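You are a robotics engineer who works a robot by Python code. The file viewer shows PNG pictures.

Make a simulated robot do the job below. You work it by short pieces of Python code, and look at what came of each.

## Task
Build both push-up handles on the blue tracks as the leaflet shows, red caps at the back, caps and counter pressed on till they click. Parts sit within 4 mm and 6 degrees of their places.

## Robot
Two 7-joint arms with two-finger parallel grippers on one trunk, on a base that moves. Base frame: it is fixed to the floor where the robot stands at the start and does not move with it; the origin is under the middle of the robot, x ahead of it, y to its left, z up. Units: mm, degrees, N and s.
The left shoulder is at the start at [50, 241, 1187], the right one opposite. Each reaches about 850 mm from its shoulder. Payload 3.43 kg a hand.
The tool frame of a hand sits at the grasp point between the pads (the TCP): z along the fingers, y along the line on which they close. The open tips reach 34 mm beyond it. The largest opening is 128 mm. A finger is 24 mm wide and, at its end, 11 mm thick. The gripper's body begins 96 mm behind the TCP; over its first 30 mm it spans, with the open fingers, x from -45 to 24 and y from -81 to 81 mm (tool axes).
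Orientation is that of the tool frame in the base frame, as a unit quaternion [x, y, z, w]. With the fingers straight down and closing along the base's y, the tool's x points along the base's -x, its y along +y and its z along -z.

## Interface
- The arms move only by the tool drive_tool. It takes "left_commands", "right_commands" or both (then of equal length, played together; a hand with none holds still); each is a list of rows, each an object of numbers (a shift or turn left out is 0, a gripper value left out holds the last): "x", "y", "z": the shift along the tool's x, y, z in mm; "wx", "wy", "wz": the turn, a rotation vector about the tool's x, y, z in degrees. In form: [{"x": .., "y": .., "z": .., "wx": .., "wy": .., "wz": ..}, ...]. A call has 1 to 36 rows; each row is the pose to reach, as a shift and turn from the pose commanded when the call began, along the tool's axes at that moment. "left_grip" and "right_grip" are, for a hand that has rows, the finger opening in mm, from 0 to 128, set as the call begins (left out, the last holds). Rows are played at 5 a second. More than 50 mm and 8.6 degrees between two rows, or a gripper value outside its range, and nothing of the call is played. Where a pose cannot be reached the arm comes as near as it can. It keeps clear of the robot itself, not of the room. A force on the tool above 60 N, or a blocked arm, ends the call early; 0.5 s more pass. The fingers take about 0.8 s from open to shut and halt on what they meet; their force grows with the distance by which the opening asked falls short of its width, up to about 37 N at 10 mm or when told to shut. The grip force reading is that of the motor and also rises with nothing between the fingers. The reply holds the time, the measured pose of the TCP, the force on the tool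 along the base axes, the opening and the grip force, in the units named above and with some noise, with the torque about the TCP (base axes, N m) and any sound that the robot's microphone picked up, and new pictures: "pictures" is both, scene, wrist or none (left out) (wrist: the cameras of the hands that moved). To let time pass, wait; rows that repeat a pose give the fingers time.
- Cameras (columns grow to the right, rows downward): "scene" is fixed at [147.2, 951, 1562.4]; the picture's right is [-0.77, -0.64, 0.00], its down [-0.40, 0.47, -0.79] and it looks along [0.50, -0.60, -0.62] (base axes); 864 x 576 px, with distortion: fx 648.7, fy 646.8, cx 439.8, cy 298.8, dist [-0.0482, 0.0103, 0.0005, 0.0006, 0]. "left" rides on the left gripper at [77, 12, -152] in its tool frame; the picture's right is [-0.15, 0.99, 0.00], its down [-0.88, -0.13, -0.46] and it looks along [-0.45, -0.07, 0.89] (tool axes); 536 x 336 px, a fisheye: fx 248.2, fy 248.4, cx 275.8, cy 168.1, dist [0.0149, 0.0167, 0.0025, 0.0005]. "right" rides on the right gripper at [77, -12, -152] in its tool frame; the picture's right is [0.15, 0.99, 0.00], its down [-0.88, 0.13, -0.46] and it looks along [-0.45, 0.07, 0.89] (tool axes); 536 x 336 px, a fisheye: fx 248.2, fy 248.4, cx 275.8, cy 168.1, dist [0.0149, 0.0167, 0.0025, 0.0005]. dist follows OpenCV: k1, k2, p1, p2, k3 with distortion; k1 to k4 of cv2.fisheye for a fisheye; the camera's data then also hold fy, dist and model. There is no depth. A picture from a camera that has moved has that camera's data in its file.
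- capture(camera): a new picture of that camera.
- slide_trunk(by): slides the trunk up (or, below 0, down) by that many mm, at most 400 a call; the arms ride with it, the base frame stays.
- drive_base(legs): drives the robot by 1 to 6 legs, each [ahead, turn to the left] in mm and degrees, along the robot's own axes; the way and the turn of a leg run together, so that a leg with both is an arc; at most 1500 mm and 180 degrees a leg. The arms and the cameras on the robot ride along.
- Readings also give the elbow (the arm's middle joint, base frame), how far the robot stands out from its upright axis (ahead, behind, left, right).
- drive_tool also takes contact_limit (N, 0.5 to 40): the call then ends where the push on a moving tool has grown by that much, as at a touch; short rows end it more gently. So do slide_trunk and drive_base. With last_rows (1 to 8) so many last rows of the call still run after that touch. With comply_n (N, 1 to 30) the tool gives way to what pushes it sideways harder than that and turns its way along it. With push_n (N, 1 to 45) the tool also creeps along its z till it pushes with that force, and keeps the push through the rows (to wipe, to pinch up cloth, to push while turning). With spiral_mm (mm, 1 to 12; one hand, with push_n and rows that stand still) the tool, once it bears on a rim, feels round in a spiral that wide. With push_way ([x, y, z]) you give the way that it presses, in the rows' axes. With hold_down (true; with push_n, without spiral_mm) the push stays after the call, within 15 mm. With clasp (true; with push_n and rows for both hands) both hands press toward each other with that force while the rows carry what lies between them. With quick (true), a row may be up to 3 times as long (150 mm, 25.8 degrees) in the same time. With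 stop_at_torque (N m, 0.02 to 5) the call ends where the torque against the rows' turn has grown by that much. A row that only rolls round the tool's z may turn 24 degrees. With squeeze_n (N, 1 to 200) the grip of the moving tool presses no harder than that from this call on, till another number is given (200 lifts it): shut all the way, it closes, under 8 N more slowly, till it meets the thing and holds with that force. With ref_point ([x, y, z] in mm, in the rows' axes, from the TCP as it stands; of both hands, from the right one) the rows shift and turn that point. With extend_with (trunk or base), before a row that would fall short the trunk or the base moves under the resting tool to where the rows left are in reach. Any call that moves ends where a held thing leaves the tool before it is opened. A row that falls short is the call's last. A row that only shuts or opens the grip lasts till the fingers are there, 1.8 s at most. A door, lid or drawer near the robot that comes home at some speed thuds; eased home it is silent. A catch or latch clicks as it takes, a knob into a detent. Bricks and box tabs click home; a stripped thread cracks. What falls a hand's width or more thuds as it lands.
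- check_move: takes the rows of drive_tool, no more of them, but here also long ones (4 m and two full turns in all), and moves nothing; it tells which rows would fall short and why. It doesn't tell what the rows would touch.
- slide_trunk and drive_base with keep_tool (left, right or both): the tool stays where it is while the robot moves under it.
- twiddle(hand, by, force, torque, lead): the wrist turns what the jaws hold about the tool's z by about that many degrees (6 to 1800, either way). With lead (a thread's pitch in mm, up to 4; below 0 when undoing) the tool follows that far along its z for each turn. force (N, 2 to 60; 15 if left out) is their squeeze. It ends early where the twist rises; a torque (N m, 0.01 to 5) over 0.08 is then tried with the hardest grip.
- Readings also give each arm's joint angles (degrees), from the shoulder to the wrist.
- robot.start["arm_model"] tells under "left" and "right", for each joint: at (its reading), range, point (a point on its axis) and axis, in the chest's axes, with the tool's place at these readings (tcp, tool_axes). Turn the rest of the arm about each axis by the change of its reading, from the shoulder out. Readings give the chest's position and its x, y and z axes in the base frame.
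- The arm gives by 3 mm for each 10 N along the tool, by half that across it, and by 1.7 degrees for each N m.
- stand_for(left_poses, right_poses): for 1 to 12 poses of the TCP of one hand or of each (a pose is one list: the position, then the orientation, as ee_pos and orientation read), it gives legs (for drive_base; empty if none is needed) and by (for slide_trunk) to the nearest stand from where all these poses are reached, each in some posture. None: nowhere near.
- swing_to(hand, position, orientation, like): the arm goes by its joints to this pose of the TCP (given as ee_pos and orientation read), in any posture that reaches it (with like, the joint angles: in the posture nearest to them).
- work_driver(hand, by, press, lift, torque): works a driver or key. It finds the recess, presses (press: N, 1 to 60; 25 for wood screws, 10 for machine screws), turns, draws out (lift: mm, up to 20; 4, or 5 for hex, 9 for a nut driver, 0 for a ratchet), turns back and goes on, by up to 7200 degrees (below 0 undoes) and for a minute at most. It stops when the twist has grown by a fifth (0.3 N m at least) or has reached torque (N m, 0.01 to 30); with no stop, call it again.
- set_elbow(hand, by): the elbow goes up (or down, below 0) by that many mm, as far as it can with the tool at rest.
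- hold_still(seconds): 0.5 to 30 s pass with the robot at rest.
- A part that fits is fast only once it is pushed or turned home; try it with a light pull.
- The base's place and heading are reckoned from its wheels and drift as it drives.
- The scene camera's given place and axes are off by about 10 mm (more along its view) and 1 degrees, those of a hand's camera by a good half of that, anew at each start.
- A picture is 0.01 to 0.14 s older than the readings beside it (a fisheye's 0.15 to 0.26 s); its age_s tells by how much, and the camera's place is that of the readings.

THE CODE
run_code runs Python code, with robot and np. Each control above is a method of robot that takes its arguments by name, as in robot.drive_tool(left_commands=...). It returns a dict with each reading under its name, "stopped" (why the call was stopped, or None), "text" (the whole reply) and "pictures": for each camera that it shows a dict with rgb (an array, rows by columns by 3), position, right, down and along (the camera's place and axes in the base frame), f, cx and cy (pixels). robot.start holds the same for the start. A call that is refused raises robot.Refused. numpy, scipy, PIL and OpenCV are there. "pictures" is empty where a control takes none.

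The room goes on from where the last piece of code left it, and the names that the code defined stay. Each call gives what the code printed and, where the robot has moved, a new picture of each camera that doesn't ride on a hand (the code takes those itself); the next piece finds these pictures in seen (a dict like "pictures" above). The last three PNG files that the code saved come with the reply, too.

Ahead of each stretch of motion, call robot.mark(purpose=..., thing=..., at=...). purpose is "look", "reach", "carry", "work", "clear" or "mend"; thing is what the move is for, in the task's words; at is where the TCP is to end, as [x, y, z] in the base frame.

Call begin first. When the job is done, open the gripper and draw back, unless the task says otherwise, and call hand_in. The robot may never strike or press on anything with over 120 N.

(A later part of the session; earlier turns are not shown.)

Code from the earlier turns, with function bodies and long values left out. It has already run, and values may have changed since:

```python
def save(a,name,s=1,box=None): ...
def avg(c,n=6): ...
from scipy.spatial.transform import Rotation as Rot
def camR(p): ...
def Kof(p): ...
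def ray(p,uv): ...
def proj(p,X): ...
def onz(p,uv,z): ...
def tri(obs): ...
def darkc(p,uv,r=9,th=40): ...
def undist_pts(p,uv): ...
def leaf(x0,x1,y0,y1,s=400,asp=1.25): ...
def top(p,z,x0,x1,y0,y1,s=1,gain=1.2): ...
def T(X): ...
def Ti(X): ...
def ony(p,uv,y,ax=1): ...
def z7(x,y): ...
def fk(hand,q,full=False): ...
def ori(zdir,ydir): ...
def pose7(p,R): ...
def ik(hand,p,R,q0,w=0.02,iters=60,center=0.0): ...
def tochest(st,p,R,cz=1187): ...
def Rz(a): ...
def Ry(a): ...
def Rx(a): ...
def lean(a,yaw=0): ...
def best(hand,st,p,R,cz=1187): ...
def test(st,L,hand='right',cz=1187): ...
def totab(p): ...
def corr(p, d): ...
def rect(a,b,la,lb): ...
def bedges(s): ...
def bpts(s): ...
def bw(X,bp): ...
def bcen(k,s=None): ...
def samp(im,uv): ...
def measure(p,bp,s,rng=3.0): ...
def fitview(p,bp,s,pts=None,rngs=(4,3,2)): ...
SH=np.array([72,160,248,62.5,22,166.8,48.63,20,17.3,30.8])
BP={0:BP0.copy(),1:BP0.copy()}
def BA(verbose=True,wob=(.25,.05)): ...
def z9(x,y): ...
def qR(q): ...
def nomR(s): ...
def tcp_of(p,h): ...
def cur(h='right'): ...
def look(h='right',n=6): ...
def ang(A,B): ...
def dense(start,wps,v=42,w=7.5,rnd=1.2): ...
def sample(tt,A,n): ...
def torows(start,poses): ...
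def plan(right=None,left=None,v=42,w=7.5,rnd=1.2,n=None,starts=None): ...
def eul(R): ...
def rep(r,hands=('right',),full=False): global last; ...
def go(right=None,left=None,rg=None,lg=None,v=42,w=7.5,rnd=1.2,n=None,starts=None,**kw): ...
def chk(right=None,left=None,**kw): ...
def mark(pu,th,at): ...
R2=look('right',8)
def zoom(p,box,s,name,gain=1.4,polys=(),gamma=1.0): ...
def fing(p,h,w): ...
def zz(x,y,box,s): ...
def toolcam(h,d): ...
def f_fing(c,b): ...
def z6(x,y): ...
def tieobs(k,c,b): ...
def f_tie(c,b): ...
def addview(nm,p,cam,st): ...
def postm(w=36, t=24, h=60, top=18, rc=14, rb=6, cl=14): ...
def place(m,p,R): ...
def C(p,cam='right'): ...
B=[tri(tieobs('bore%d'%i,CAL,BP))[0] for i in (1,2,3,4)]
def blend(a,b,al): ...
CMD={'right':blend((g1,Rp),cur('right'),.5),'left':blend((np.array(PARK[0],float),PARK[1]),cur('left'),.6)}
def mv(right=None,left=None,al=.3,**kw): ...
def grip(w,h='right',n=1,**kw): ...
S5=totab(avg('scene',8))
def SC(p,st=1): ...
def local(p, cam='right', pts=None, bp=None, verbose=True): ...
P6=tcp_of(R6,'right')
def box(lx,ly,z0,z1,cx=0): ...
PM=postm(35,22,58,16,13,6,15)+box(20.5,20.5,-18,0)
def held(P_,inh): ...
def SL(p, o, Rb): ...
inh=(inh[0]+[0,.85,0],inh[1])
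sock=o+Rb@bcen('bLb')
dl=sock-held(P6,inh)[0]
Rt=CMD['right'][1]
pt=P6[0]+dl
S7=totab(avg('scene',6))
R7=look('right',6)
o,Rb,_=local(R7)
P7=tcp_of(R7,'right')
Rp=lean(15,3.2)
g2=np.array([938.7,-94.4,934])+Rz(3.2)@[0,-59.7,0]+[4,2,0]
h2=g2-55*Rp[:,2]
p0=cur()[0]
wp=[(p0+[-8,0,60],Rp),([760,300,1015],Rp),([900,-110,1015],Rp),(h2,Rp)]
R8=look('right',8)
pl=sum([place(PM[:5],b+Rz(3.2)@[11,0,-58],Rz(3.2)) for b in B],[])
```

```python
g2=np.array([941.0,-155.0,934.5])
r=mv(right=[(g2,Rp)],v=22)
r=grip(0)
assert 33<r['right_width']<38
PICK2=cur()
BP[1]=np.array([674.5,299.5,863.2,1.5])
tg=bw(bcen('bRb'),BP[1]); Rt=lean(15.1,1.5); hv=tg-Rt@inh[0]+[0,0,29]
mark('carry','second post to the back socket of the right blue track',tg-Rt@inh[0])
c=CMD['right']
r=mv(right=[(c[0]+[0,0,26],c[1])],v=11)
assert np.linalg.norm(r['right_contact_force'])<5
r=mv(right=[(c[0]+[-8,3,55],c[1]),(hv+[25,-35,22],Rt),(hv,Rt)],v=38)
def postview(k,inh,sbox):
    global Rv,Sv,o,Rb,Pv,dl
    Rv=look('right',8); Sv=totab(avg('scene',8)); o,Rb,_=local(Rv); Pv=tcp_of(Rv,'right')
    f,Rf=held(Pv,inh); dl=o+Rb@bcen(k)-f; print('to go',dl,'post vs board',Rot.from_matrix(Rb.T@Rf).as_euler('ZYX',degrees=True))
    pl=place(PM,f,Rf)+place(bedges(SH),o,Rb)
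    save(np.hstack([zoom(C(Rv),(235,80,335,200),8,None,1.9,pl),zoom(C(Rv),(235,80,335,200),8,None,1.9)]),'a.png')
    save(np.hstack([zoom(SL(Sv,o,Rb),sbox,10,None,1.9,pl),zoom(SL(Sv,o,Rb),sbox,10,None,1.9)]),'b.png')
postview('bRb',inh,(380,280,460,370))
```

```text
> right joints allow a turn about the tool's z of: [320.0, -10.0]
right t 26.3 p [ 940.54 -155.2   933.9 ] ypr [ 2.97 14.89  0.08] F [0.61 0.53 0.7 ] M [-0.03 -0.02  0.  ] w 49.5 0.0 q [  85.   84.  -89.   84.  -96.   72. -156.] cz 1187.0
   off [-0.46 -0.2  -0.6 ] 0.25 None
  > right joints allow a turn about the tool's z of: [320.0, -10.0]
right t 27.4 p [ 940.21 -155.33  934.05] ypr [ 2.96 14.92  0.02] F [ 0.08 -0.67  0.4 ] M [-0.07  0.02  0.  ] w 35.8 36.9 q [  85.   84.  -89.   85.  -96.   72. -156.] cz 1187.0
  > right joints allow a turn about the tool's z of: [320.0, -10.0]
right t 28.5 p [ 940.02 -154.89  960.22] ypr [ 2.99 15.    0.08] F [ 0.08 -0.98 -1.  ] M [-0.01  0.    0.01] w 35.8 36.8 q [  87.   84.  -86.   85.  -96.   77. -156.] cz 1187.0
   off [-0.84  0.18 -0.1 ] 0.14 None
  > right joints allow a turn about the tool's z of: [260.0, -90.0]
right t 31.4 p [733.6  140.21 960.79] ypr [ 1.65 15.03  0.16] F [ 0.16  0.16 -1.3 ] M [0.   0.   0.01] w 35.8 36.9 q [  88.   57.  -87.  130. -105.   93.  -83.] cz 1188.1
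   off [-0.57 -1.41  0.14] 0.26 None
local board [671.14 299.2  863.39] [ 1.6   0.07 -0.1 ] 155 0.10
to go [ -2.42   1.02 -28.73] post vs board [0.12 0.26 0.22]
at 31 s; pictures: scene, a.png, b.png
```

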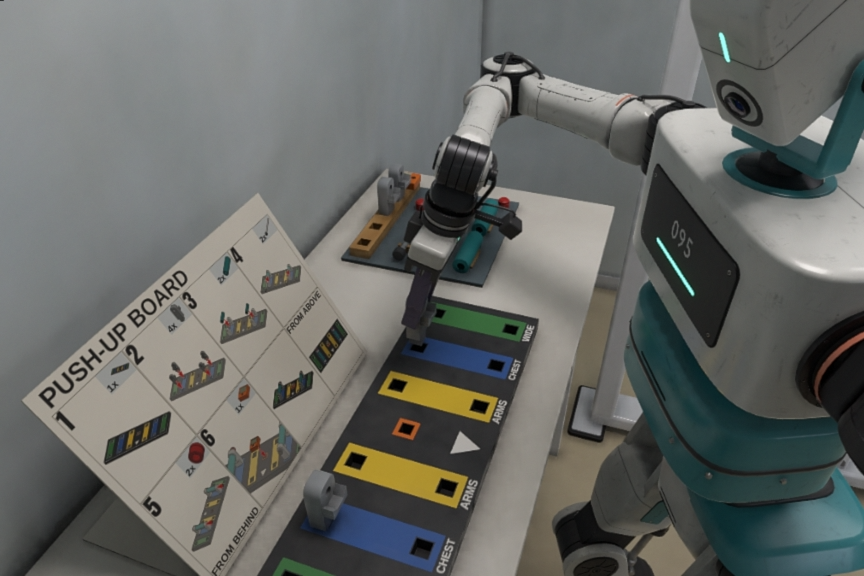

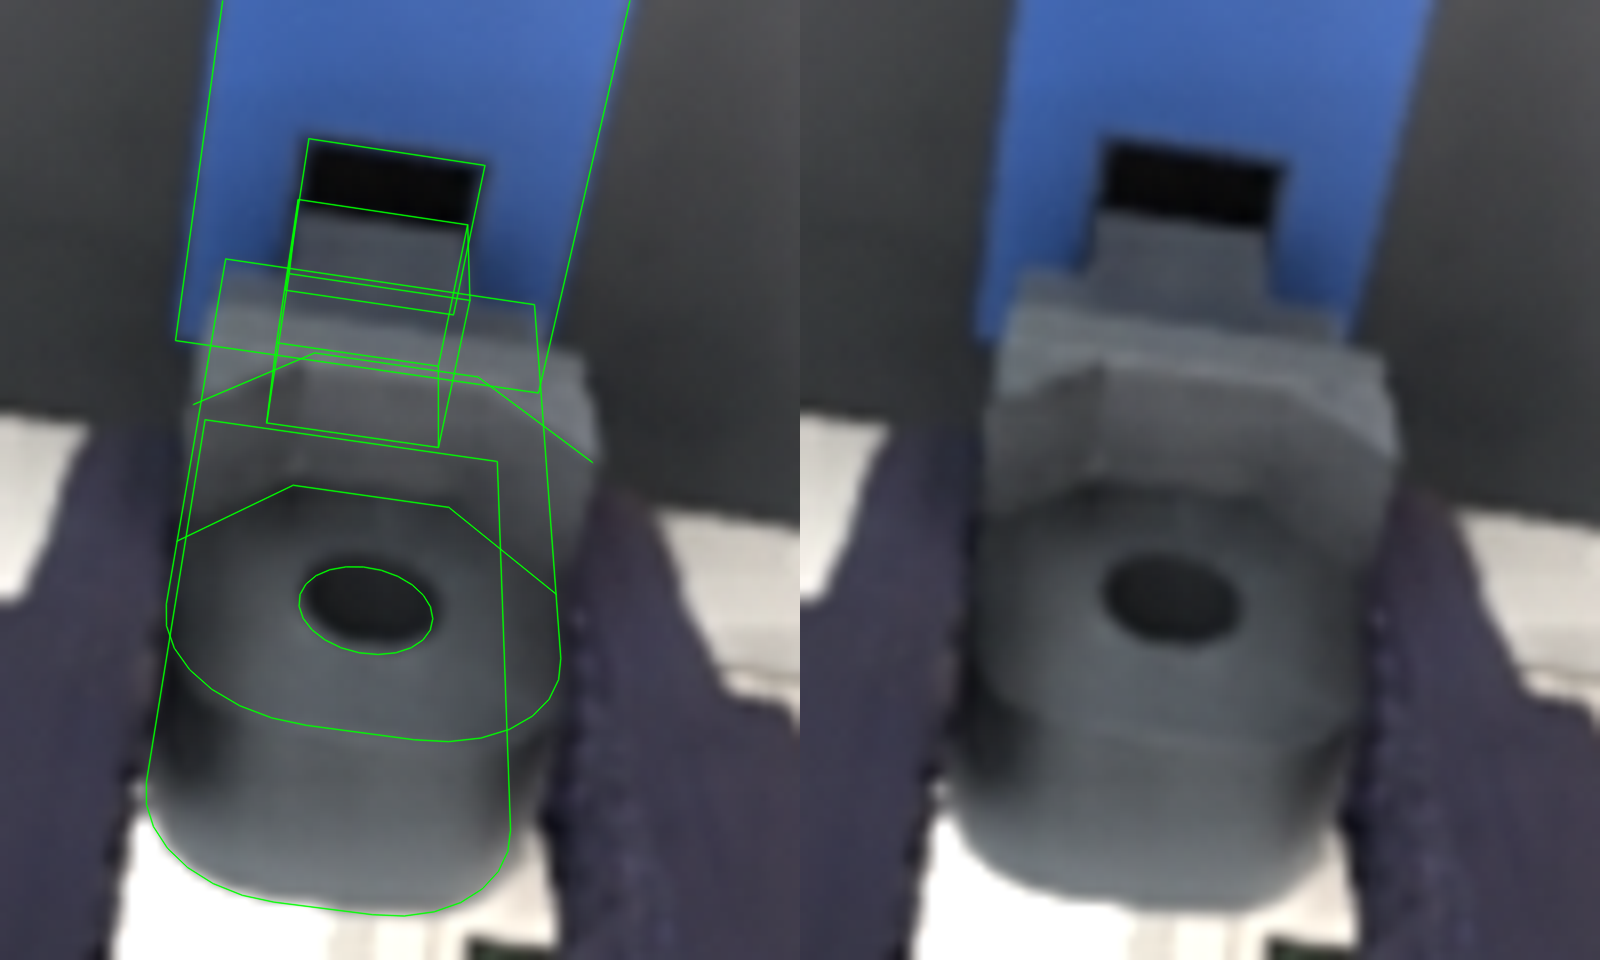

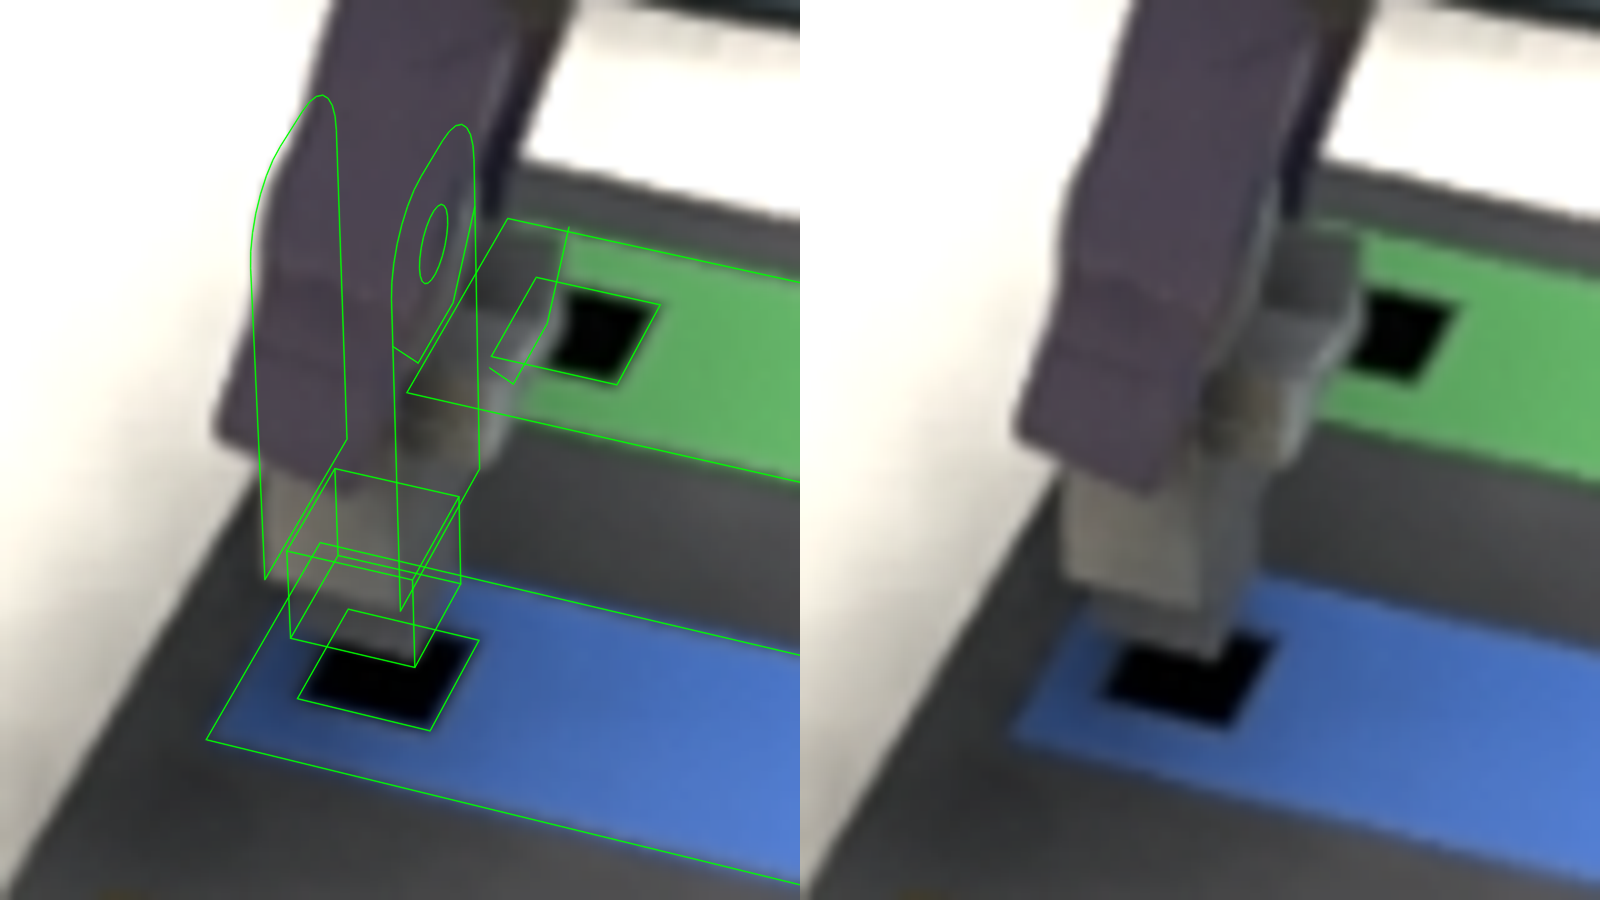

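```python
def insert(k,dl,Rt=None):
    Rt=CMD['right'][1] if Rt is None else Rt; pt=CMD['right'][0]+dl
    r=mv(right=[(pt+[0,0,23.5],Rt),(pt+[0,0,-6],Rt)],v=4,rnd=.5,contact_limit=10,al=0)
    Rw=look('right',6); o,Rb,_=local(Rw); Pw=tcp_of(Rw,'right'); print('foot-socket',held(Pw,inh)[0]-(o+Rb@bcen(k)))
    zoom(C(Rw),(235,80,335,200),7,'a.png',1.9); return r
r=insert('bRb',dl+[-.6,0,-.3])
# next: post 3, hand turned half round so that the post can be set with its cradle to the back
Rq=lean(-12,183.2); print(Rq[:,2])
c3=B[2]+Rz(3.2)@[10.5,-.3,0]; g3=np.array([c3[0]-4.8,c3[1]-.3,934.5]); h3=g3-55*Rq[:,2]
p0=cur()[0]
wp=[(p0+[-8,0,62],lean(15,1.5)),([790,20,1030],lean(6,-60)),([860,-110,1030],lean(-4,-120)),(h3+[-12,8,22],Rq),(h3,Rq)]
chk(right=wp,w=8.2)
print(best('right',(273,178,25.4),g3,Rq))
```

```text
> right joints allow a turn about the tool's z of: [260.0, -90.0]
  > stopped in row 11 (right hand): the force on the tool changed by as much as was asked; the commanded pose now lies on the row's line, as far along as the tool got
right t 34.2 p [729.98 142.22 930.25] ypr [ 1.51 15.24 -0.18] F [-0.21 -0.88  0.6 ] M [-0.05 -0.02 -0.04] w 35.8 37.1 q [  84.   56.  -90.  130. -110.   91.  -82.] cz 1188.0
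   off [-1.    0.    4.59] 0.29 stopped in row 11 (right hand): the force on the tool changed by as much as was asked; the commanded pose now lies on the row's line, as far along as the tool got
local board [671.08 299.97 861.69] [ 1.4  -0.17 -0.43] 136 0.12
foot-socket [-0.3   0.04 -1.24]
[ 0.21  0.01 -0.98]
rows [26] every row is in reach
(array([ 77.55,  83.71, -79.87,  72.85, -93.02,  75.68,  11.58]), np.float64(2.9625311688082527e-13), np.float64(39.32081609868774), array([ 103.06, -547.17,   -8.05]))
at 34 s; pictures: scene, a.png
```

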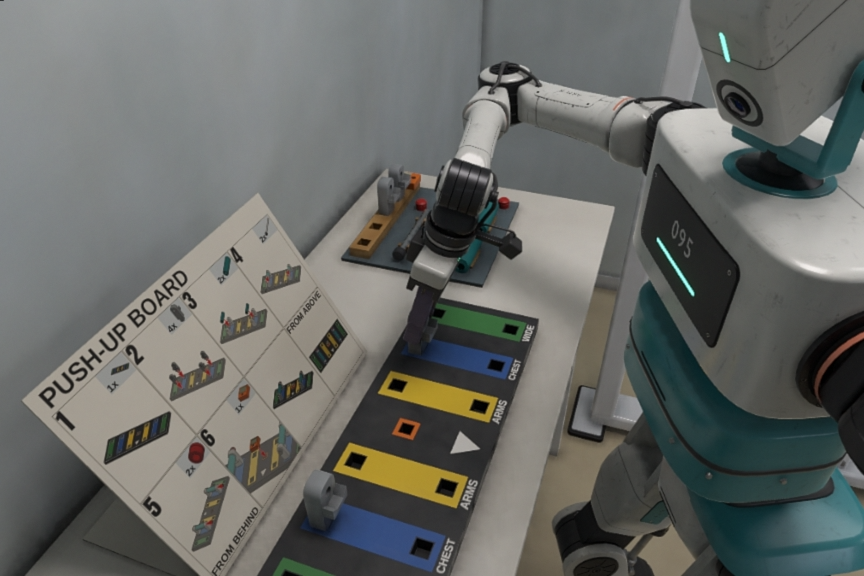

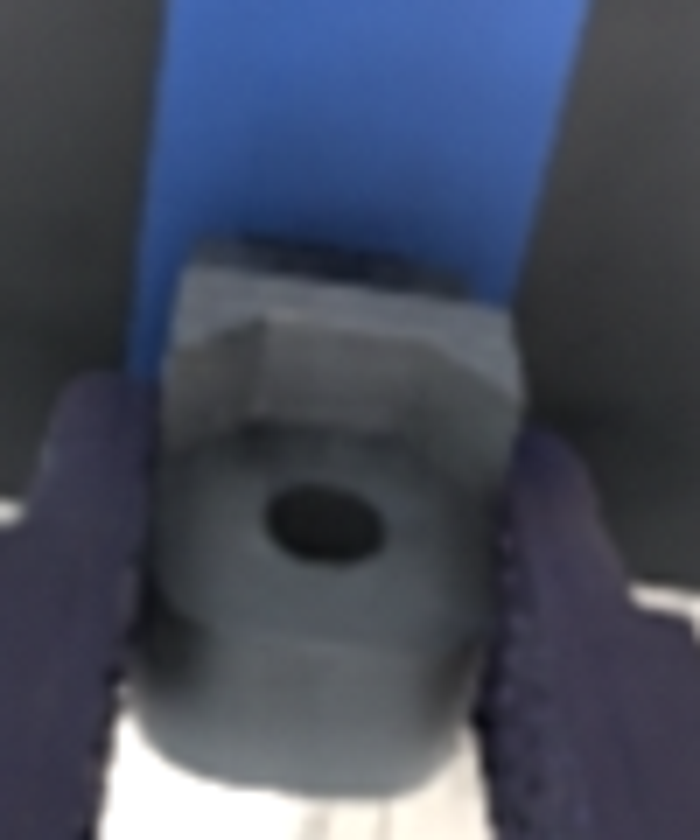

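```python
print(onz(C(R2),[(400/2.5,343/2.5),(700/2.5,386/2.5),(1000/2.5,436/2.5),(200/2.5,318/2.5)],839))
print(onz(SC(S5),[(387,168),(310,252)],839))
P_=tcp_of(Rv,'right')
g=[np.array([[x,-12,-140],[x,-12,-230]])@P_[1].T+P_[0] for x in (77,100,120,140)]+[np.array([[77,-12,-152.]])@P_[1].T+P_[0]]
zoom(SC(Sv),(400,130,540,300),6,'a.png',1.6,g)
```

```text
[[1052.73 -271.3   839.  ]
 [1047.34  -78.69  839.  ]
 [1042.8   131.28  839.  ]
 [1058.11 -440.92  839.  ]]
[[1057.91 -434.52  839.  ]
 [1051.49  -58.43  839.  ]]
at 34 s; pictures: a.png
```

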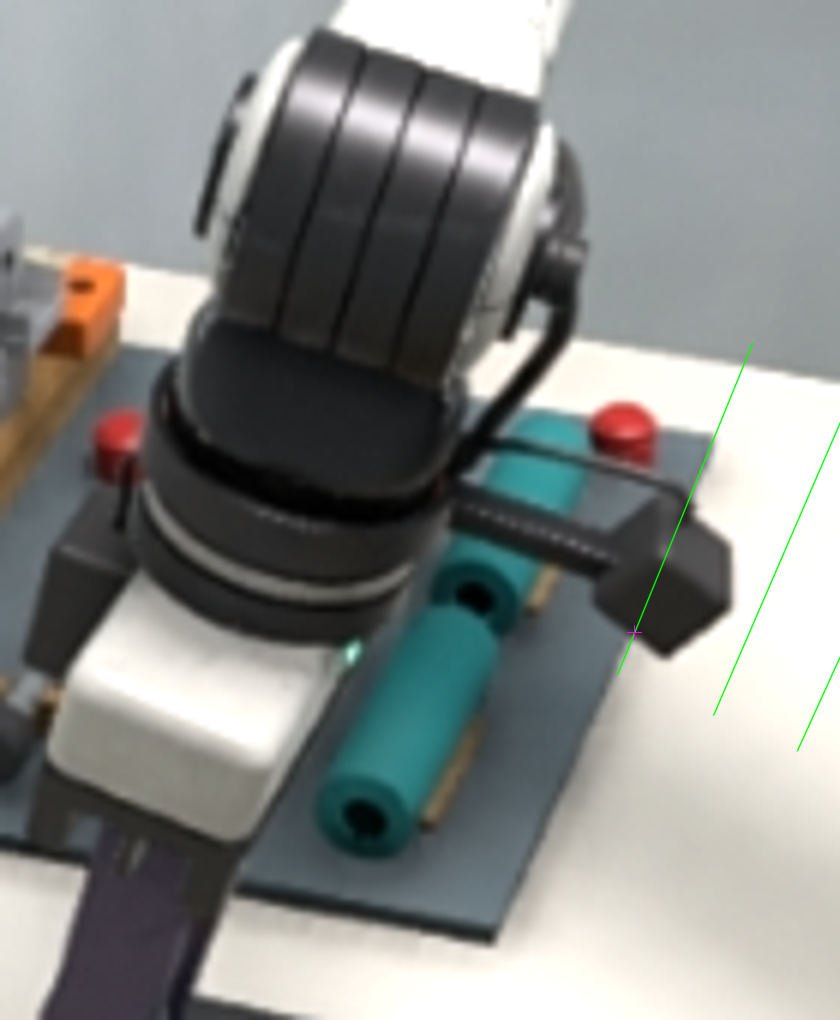

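```python
mark('clear','second post',p0+[-8,0,62])
r=grip(50)
mark('reach','third post',g3)
r=mv(right=wp,w=8.2)
R9=look('right',8)
pl=sum([place(PM[:5],b+Rz(3.2)@[11,0,-58],Rz(3.2)) for b in B[2:]],[])
zoom(C(R9),(110,40,460,220),4.4,'a.png',1.6,pl)
zoom(C(R9),(0,0,536,336),2.5,'b.png',1.3)
```

```text
> right joints allow a turn about the tool's z of: [260.0, -90.0]
right t 35.4 p [730.34 142.83 931.3 ] ypr [ 1.59 15.12 -0.15] F [0.11 0.6  0.4 ] M [-0.01 -0.02 -0.01] w 49.6 0.0 q [  84.   56.  -90.  130. -110.   91.  -82.] cz 1188.1
  > right joints allow a turn about the tool's z of: [160.0, -180.0]
right t 41.0 p [ 935.25 -215.48  986.12] ypr [-176.52  -11.65   -0.29] F [-1.04  0.05  0.2 ] M [ 0.01 -0.03  0.01] w 49.6 0.0 q [ 82.  86. -75.  76. -94.  84.  12.] cz 1188.1
   off [ 1.52 -0.83 -2.18] 0.56 None
at 41 s; pictures: scene, a.png, b.png
```

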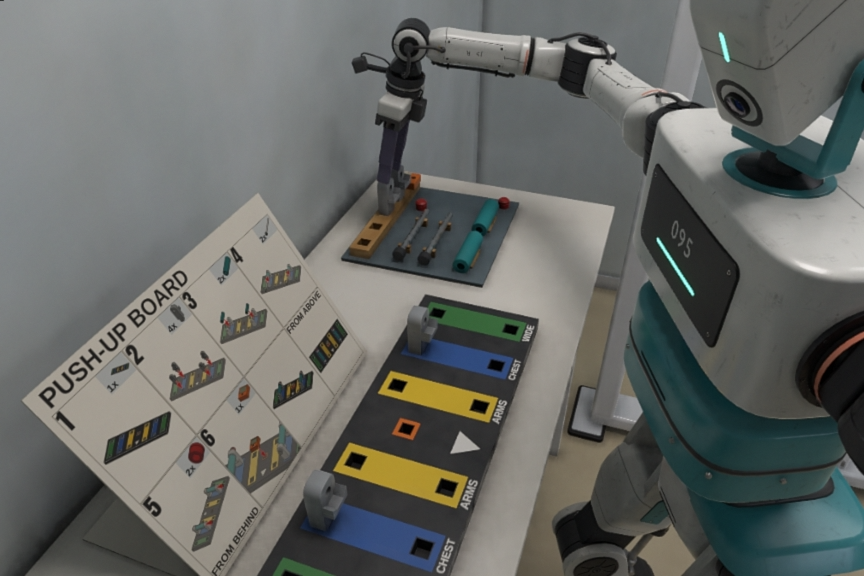

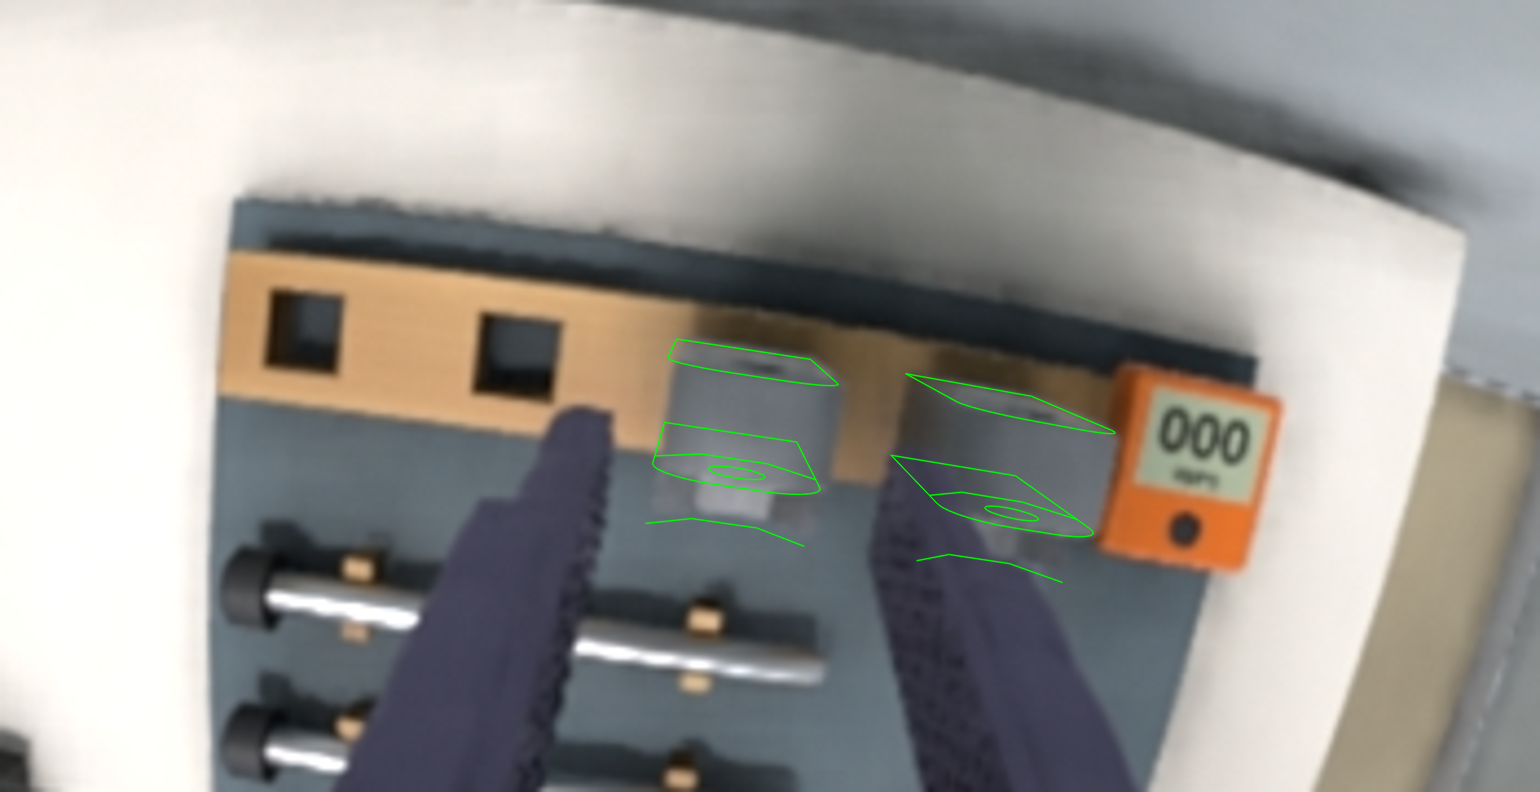

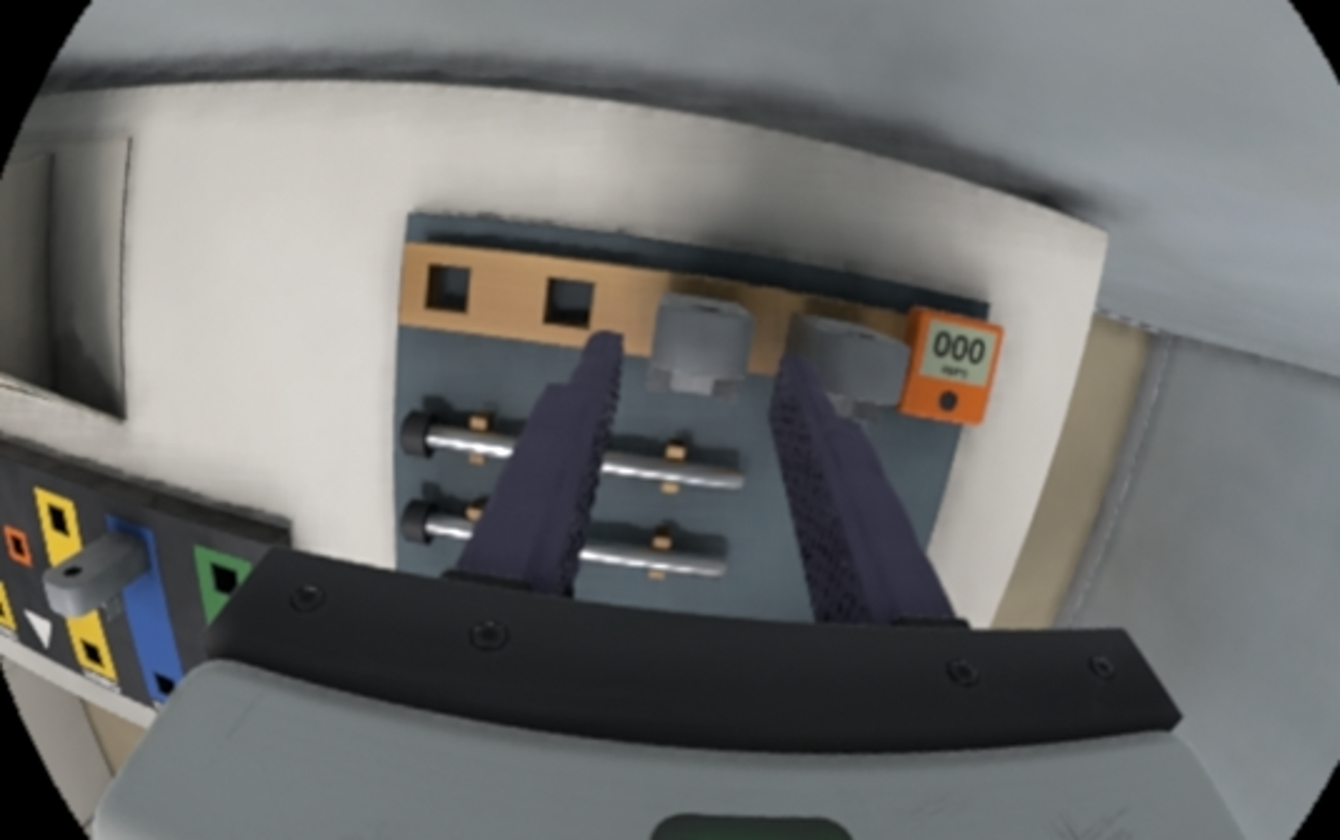

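```python
c3=np.array([951.2,-214.1,866.3]); g3=np.array([946.6,-214.4,934.5])
P9=tcp_of(R9,'right')
r=mv(right=[(CMD['right'][0]+(g3-P9[0]),Rq)],v=22)
r=grip(0)
assert 33<r['right_width']<38
R10=look('right',6); PICK3=tcp_of(R10,'right')
inh=(Rq.T@(c3-g3),PICK3[1].T@Rz(3.2)); inh[0][1]=-.6; print(inh[0])
zoom(C(R10),(160,70,400,200),6,'c.png',1.6,place(PM,*held(PICK3,inh)))
tg=bw(bcen('bLf'),BP[1]); Rt=lean(-12,1.5); hv=tg-Rt@inh[0]+[0,0,29]
mark('carry','third post to the front socket of the left blue track',tg-Rt@inh[0])
c=CMD['right']
r=mv(right=[(c[0]+[0,0,26],c[1])],v=11)
assert np.linalg.norm(r['right_contact_force'])<5
wp=[(c[0]+[-12,12,70],lean(-12,-172)),([860,-80,1045],lean(-12,-130)),([690,200,1050],lean(-12,-55)),(hv+[0,-30,35],lean(-12,-2)),(hv,Rt)]
chk(right=wp,w=8.2)
```

```text
> right joints allow a turn about the tool's z of: [160.0, -180.0]
right t 42.5 p [ 946.64 -213.81  934.08] ypr [-177.07  -11.82   -0.31] F [-0.42 -0.59  0.1 ] M [ 0.01 -0.    0.02] w 49.6 0.1 q [ 76.  84. -78.  73. -93.  76.  12.] cz 1188.1
   off [ 1.1   0.01 -1.94] 0.41 None
  > right joints allow a turn about the tool's z of: [160.0, -180.0]
right t 43.5 p [ 946.42 -213.7   934.04] ypr [-177.1   -11.88   -0.29] F [-0.71 -0.81  0.2 ] M [0.03 0.01 0.01] w 35.4 36.6 q [ 76.  84. -78.  73. -93.  76.  12.] cz 1188.1
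[-9.67 -0.6  67.67]
  > right joints allow a turn about the tool's z of: [160.0, -180.0]
right t 44.7 p [ 947.09 -213.15  960.72] ypr [-177.04  -11.79   -0.24] F [-0.29 -0.22 -1.7 ] M [-0.01 -0.03 -0.03] w 35.4 37.1 q [ 78.  84. -76.  73. -94.  80.  12.] cz 1188.1
   off [ 1.22  0.67 -0.72] 0.25 None
rows [25] every row is in reach
at 45 s; pictures: scene, c.png
```

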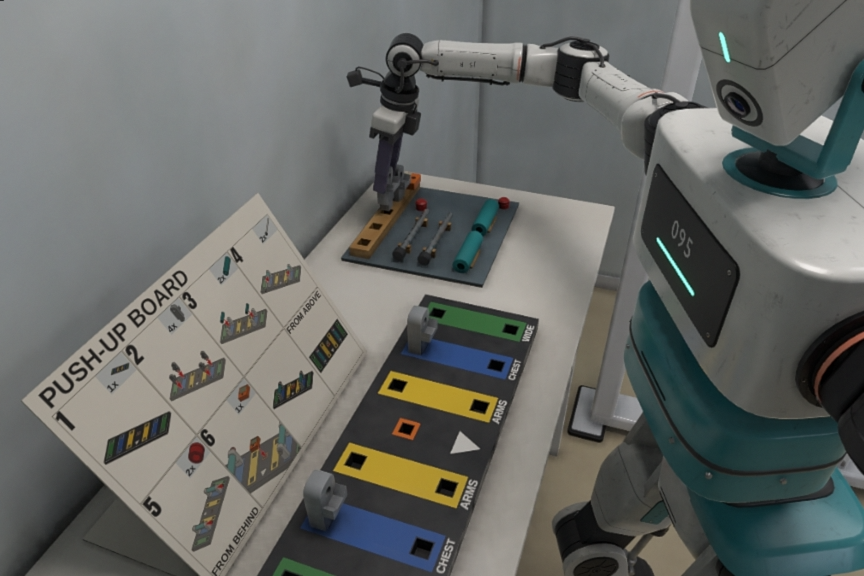

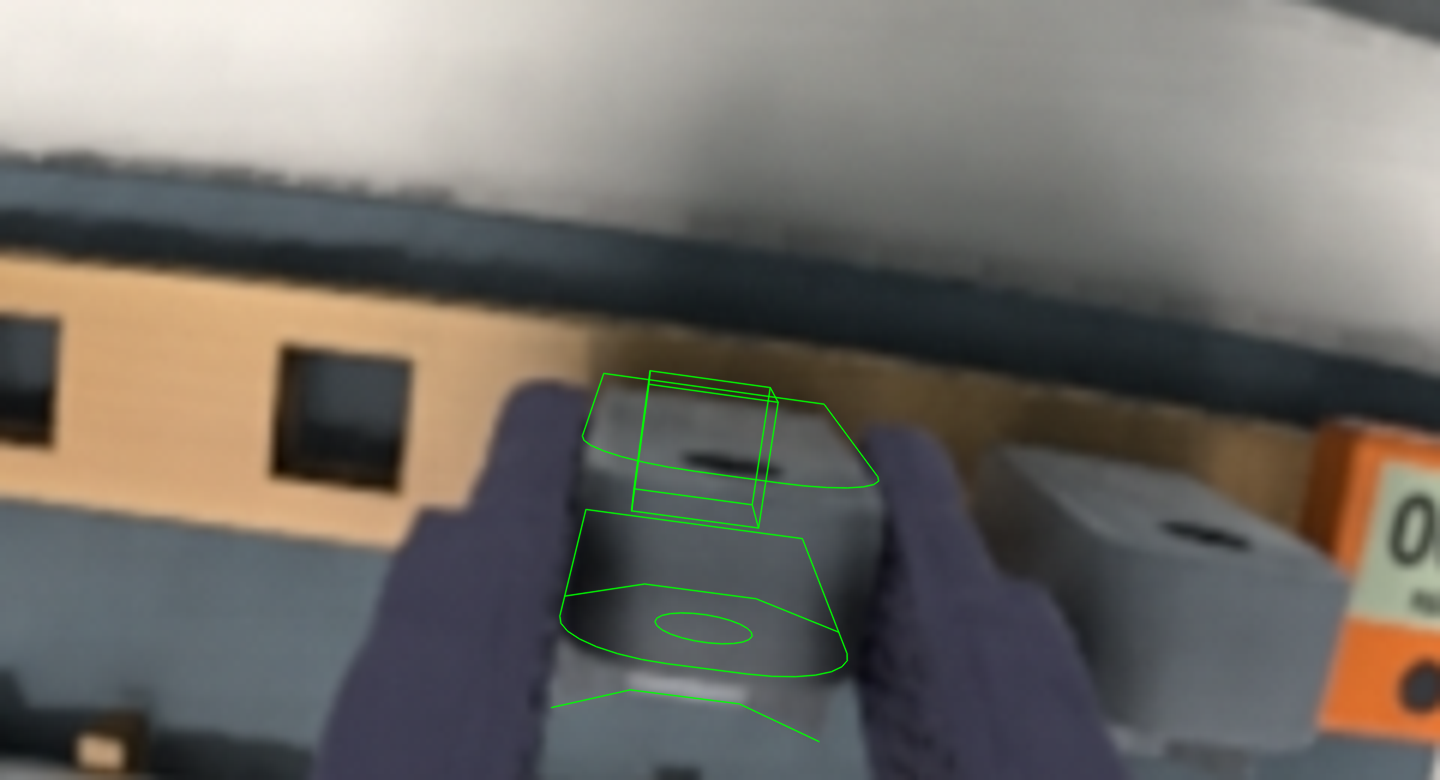

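```python
r=mv(right=wp,w=8.2)
postview('bLf',inh,(385,480,465,570))
```

```text
> right joints allow a turn about the tool's z of: [260.0, -80.0]
right t 50.2 p [611.95 456.78 959.29] ypr [  1.54 -12.    -0.11] F [ 0.43 -0.89 -1.3 ] M [0.04 0.03 0.05] w 35.4 37.0 q [ 85.  -6. -82.  66. -86.  95. -84.] cz 1187.9
   off [-0.47 -1.75 -1.11] 0.13 None
local board [675.19 300.46 861.24] [ 1.57 -0.3   0.31] 134 0.10
to go [  0.94   2.76 -29.31] post vs board [-179.77   -0.42    0.14]
at 50 s; pictures: scene, a.png, b.png
```

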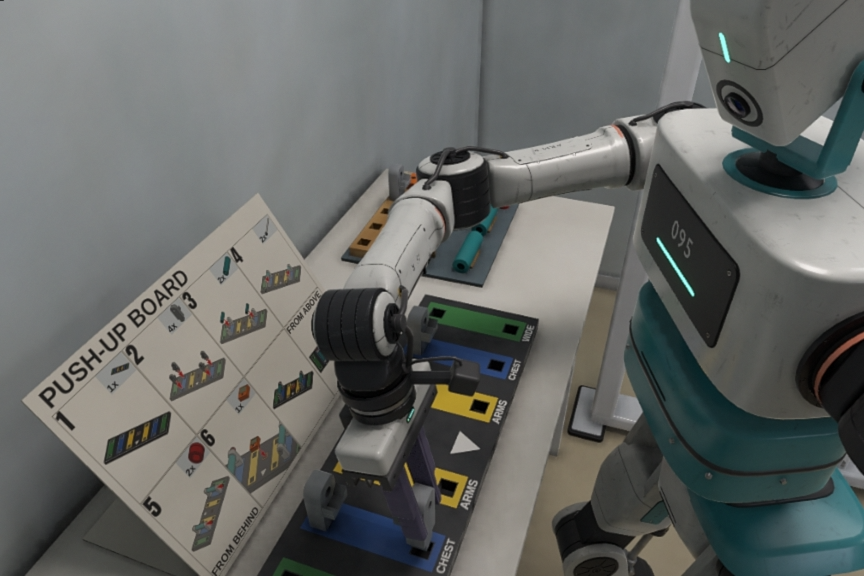

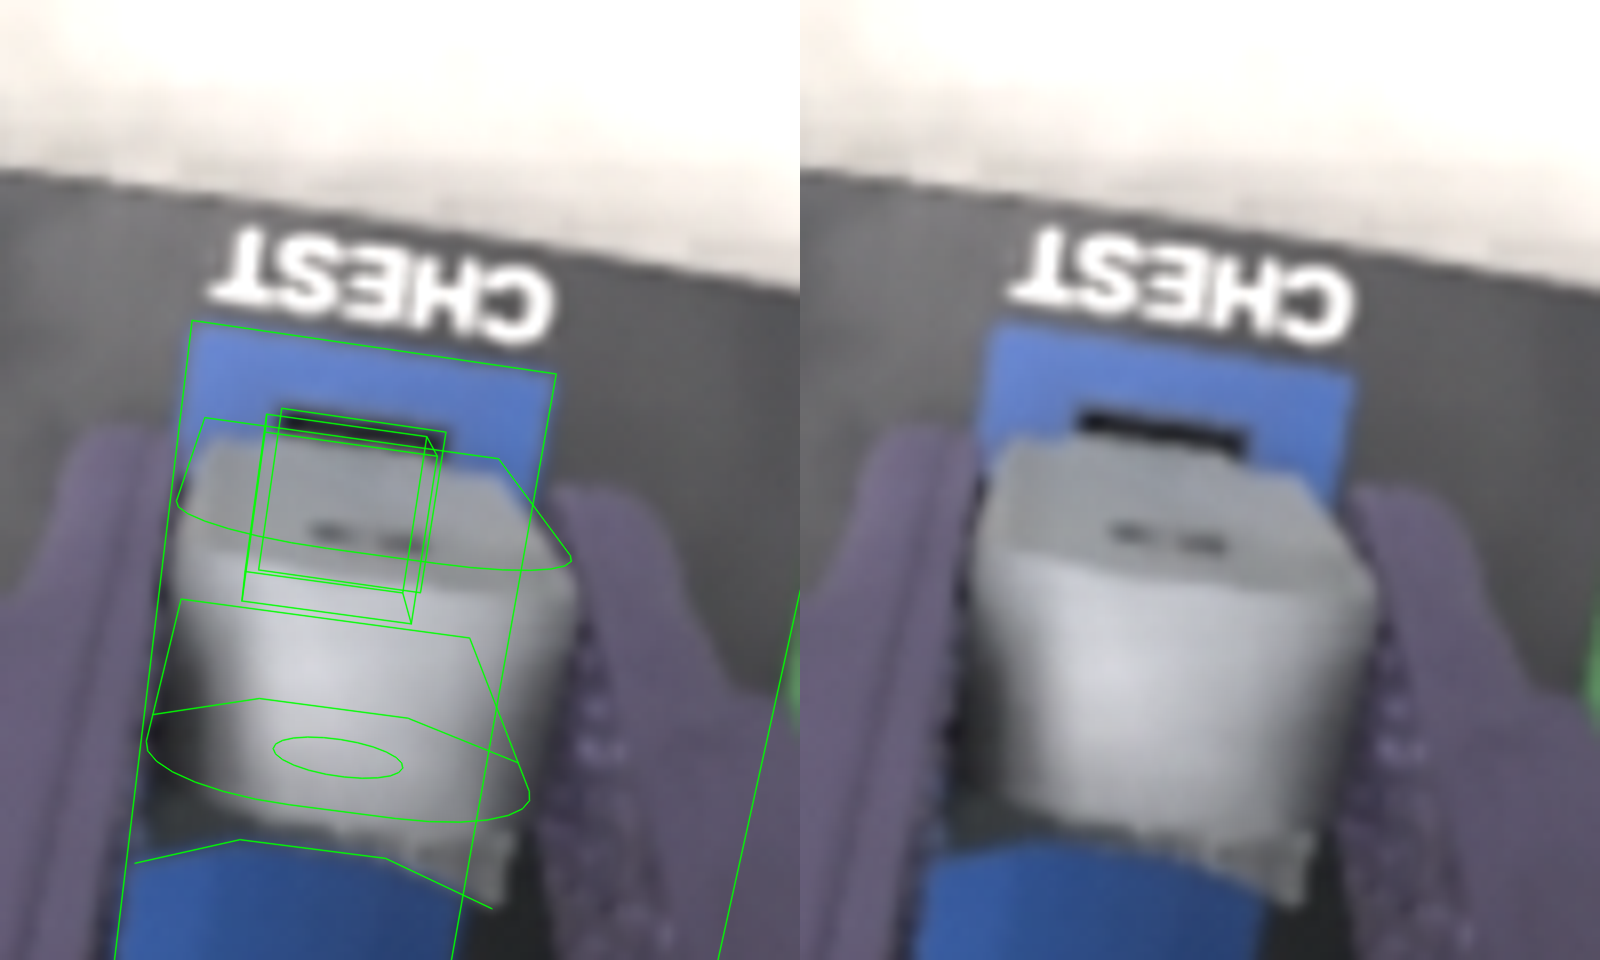

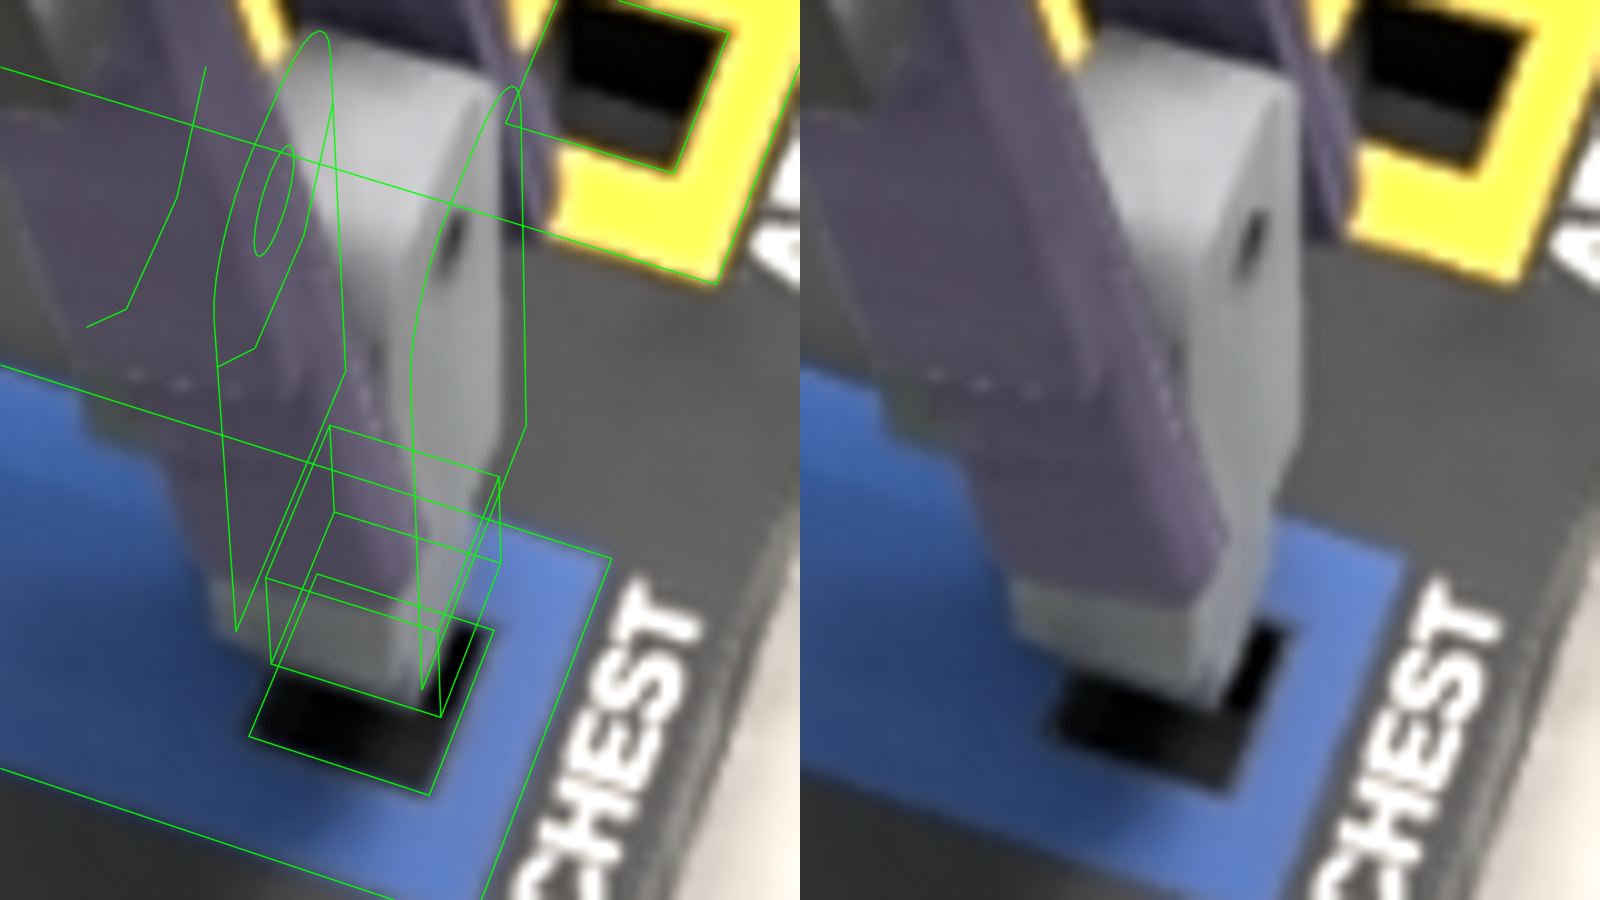

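```python
off=np.array([2.35,.6,0]); inh=(inh[0]+Pv[1].T@off,inh[1])
r=insert('bLf',dl-off)
c4=c3+Rz(3.2)@[-1.3,-60,0]; g4=np.array([c4[0]-4.6,c4[1]-.3,934.5]); h4=g4-55*Rq[:,2]
p0=cur()[0]
wp=[(p0+[6,0,62],lean(-12,1.5)),([700,200,1020],lean(-8,-58)),([860,-130,1030],lean(-12,-132)),(h4+[-12,8,22],Rq),(h4,Rq)]
chk(right=wp,w=8.2)
```

```text
> right joints allow a turn about the tool's z of: [260.0, -80.0]
  > stopped in row 11 (right hand): the force on the tool changed by as much as was asked; the commanded pose now lies on the row's line, as far along as the tool got
right t 52.9 p [609.87 459.8  931.31] ypr [  1.51 -12.12  -0.04] F [ 0.69 -0.46  1.5 ] M [-0.02 -0.02 -0.03] w 35.4 36.8 q [ 82.  -6. -84.  66. -88.  92. -84.] cz 1187.9
   off [-1.01 -0.37  6.56] 0.12 stopped in row 11 (right hand): the force on the tool changed by as much as was asked; the commanded pose now lies on the row's line, as far along as the tool got
local board [673.79 301.04 862.67] [ 1.58 -0.12  0.13] 129 0.09
foot-socket [0.58 0.37 0.2 ]
rows [26] every row is in reach
at 53 s; pictures: scene, a.png
```

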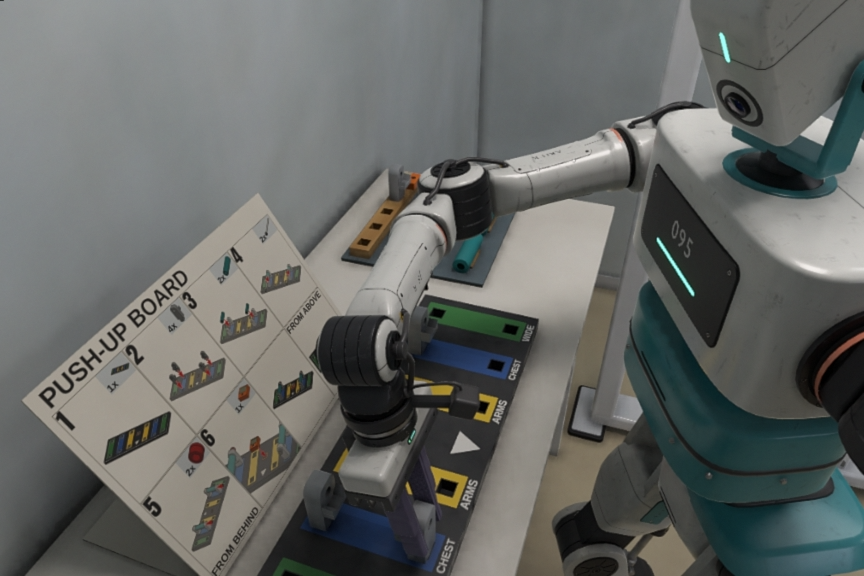

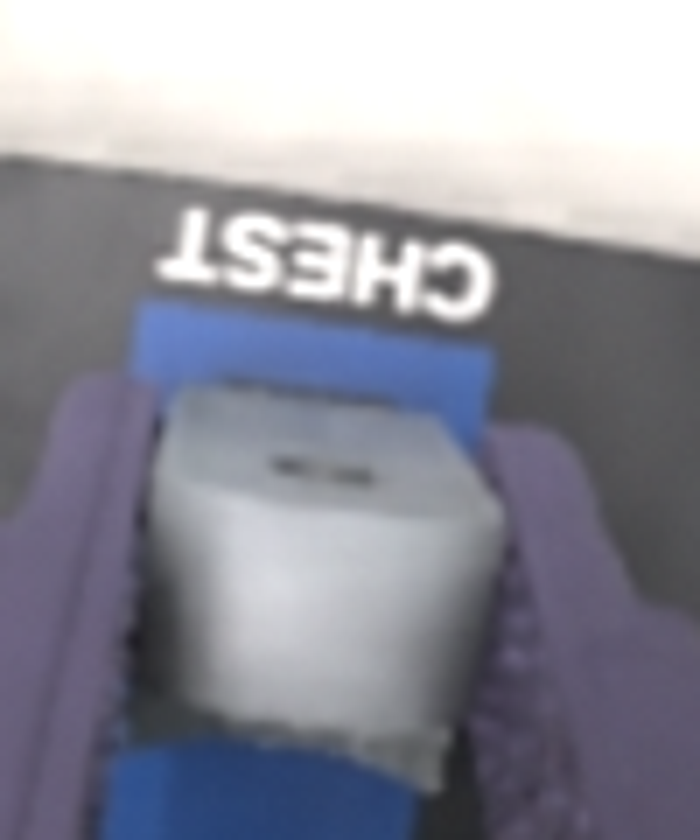

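```python
mark('clear','third post',p0+[6,0,62])
r=grip(50)
mark('reach','fourth post',g4)
r=mv(right=wp,w=8.2)
R11=look('right',8)
pl=place(PM[:5],c4,Rz(3.2))+[box(22.5,22.5,0,0)[0]@Rz(3.2).T+c4+Rz(3.2)@[0,60*i,0] for i in (1,2,3)]
zoom(C(R11),(80,40,430,220),4.4,'a.png',1.6,pl)
zoom(C(R11),(0,0,536,336),2.5,'b.png',1.3)
```

```text
> right joints allow a turn about the tool's z of: [260.0, -80.0]
right t 53.6 p [609.7  459.87 931.42] ypr [  1.51 -12.11  -0.04] F [ 0.11 -0.89  0.5 ] M [ 0.01 -0.   -0.01] w 50.7 0.0 q [ 82.  -6. -84.  66. -88.  92. -84.] cz 1187.9
  > right joints allow a turn about the tool's z of: [170.0, -170.0]
right t 59.2 p [ 938.01 -274.69  987.43] ypr [-176.67  -12.31   -0.21] F [-0.48  1.65 -1.  ] M [-0.01 -0.01  0.01] w 50.7 0.0 q [ 74.  87. -66.  66. -94.  84.   1.] cz 1187.9
   off [ 0.77  0.33 -0.87] 0.41 None
at 59 s; pictures: scene, a.png, b.png
```

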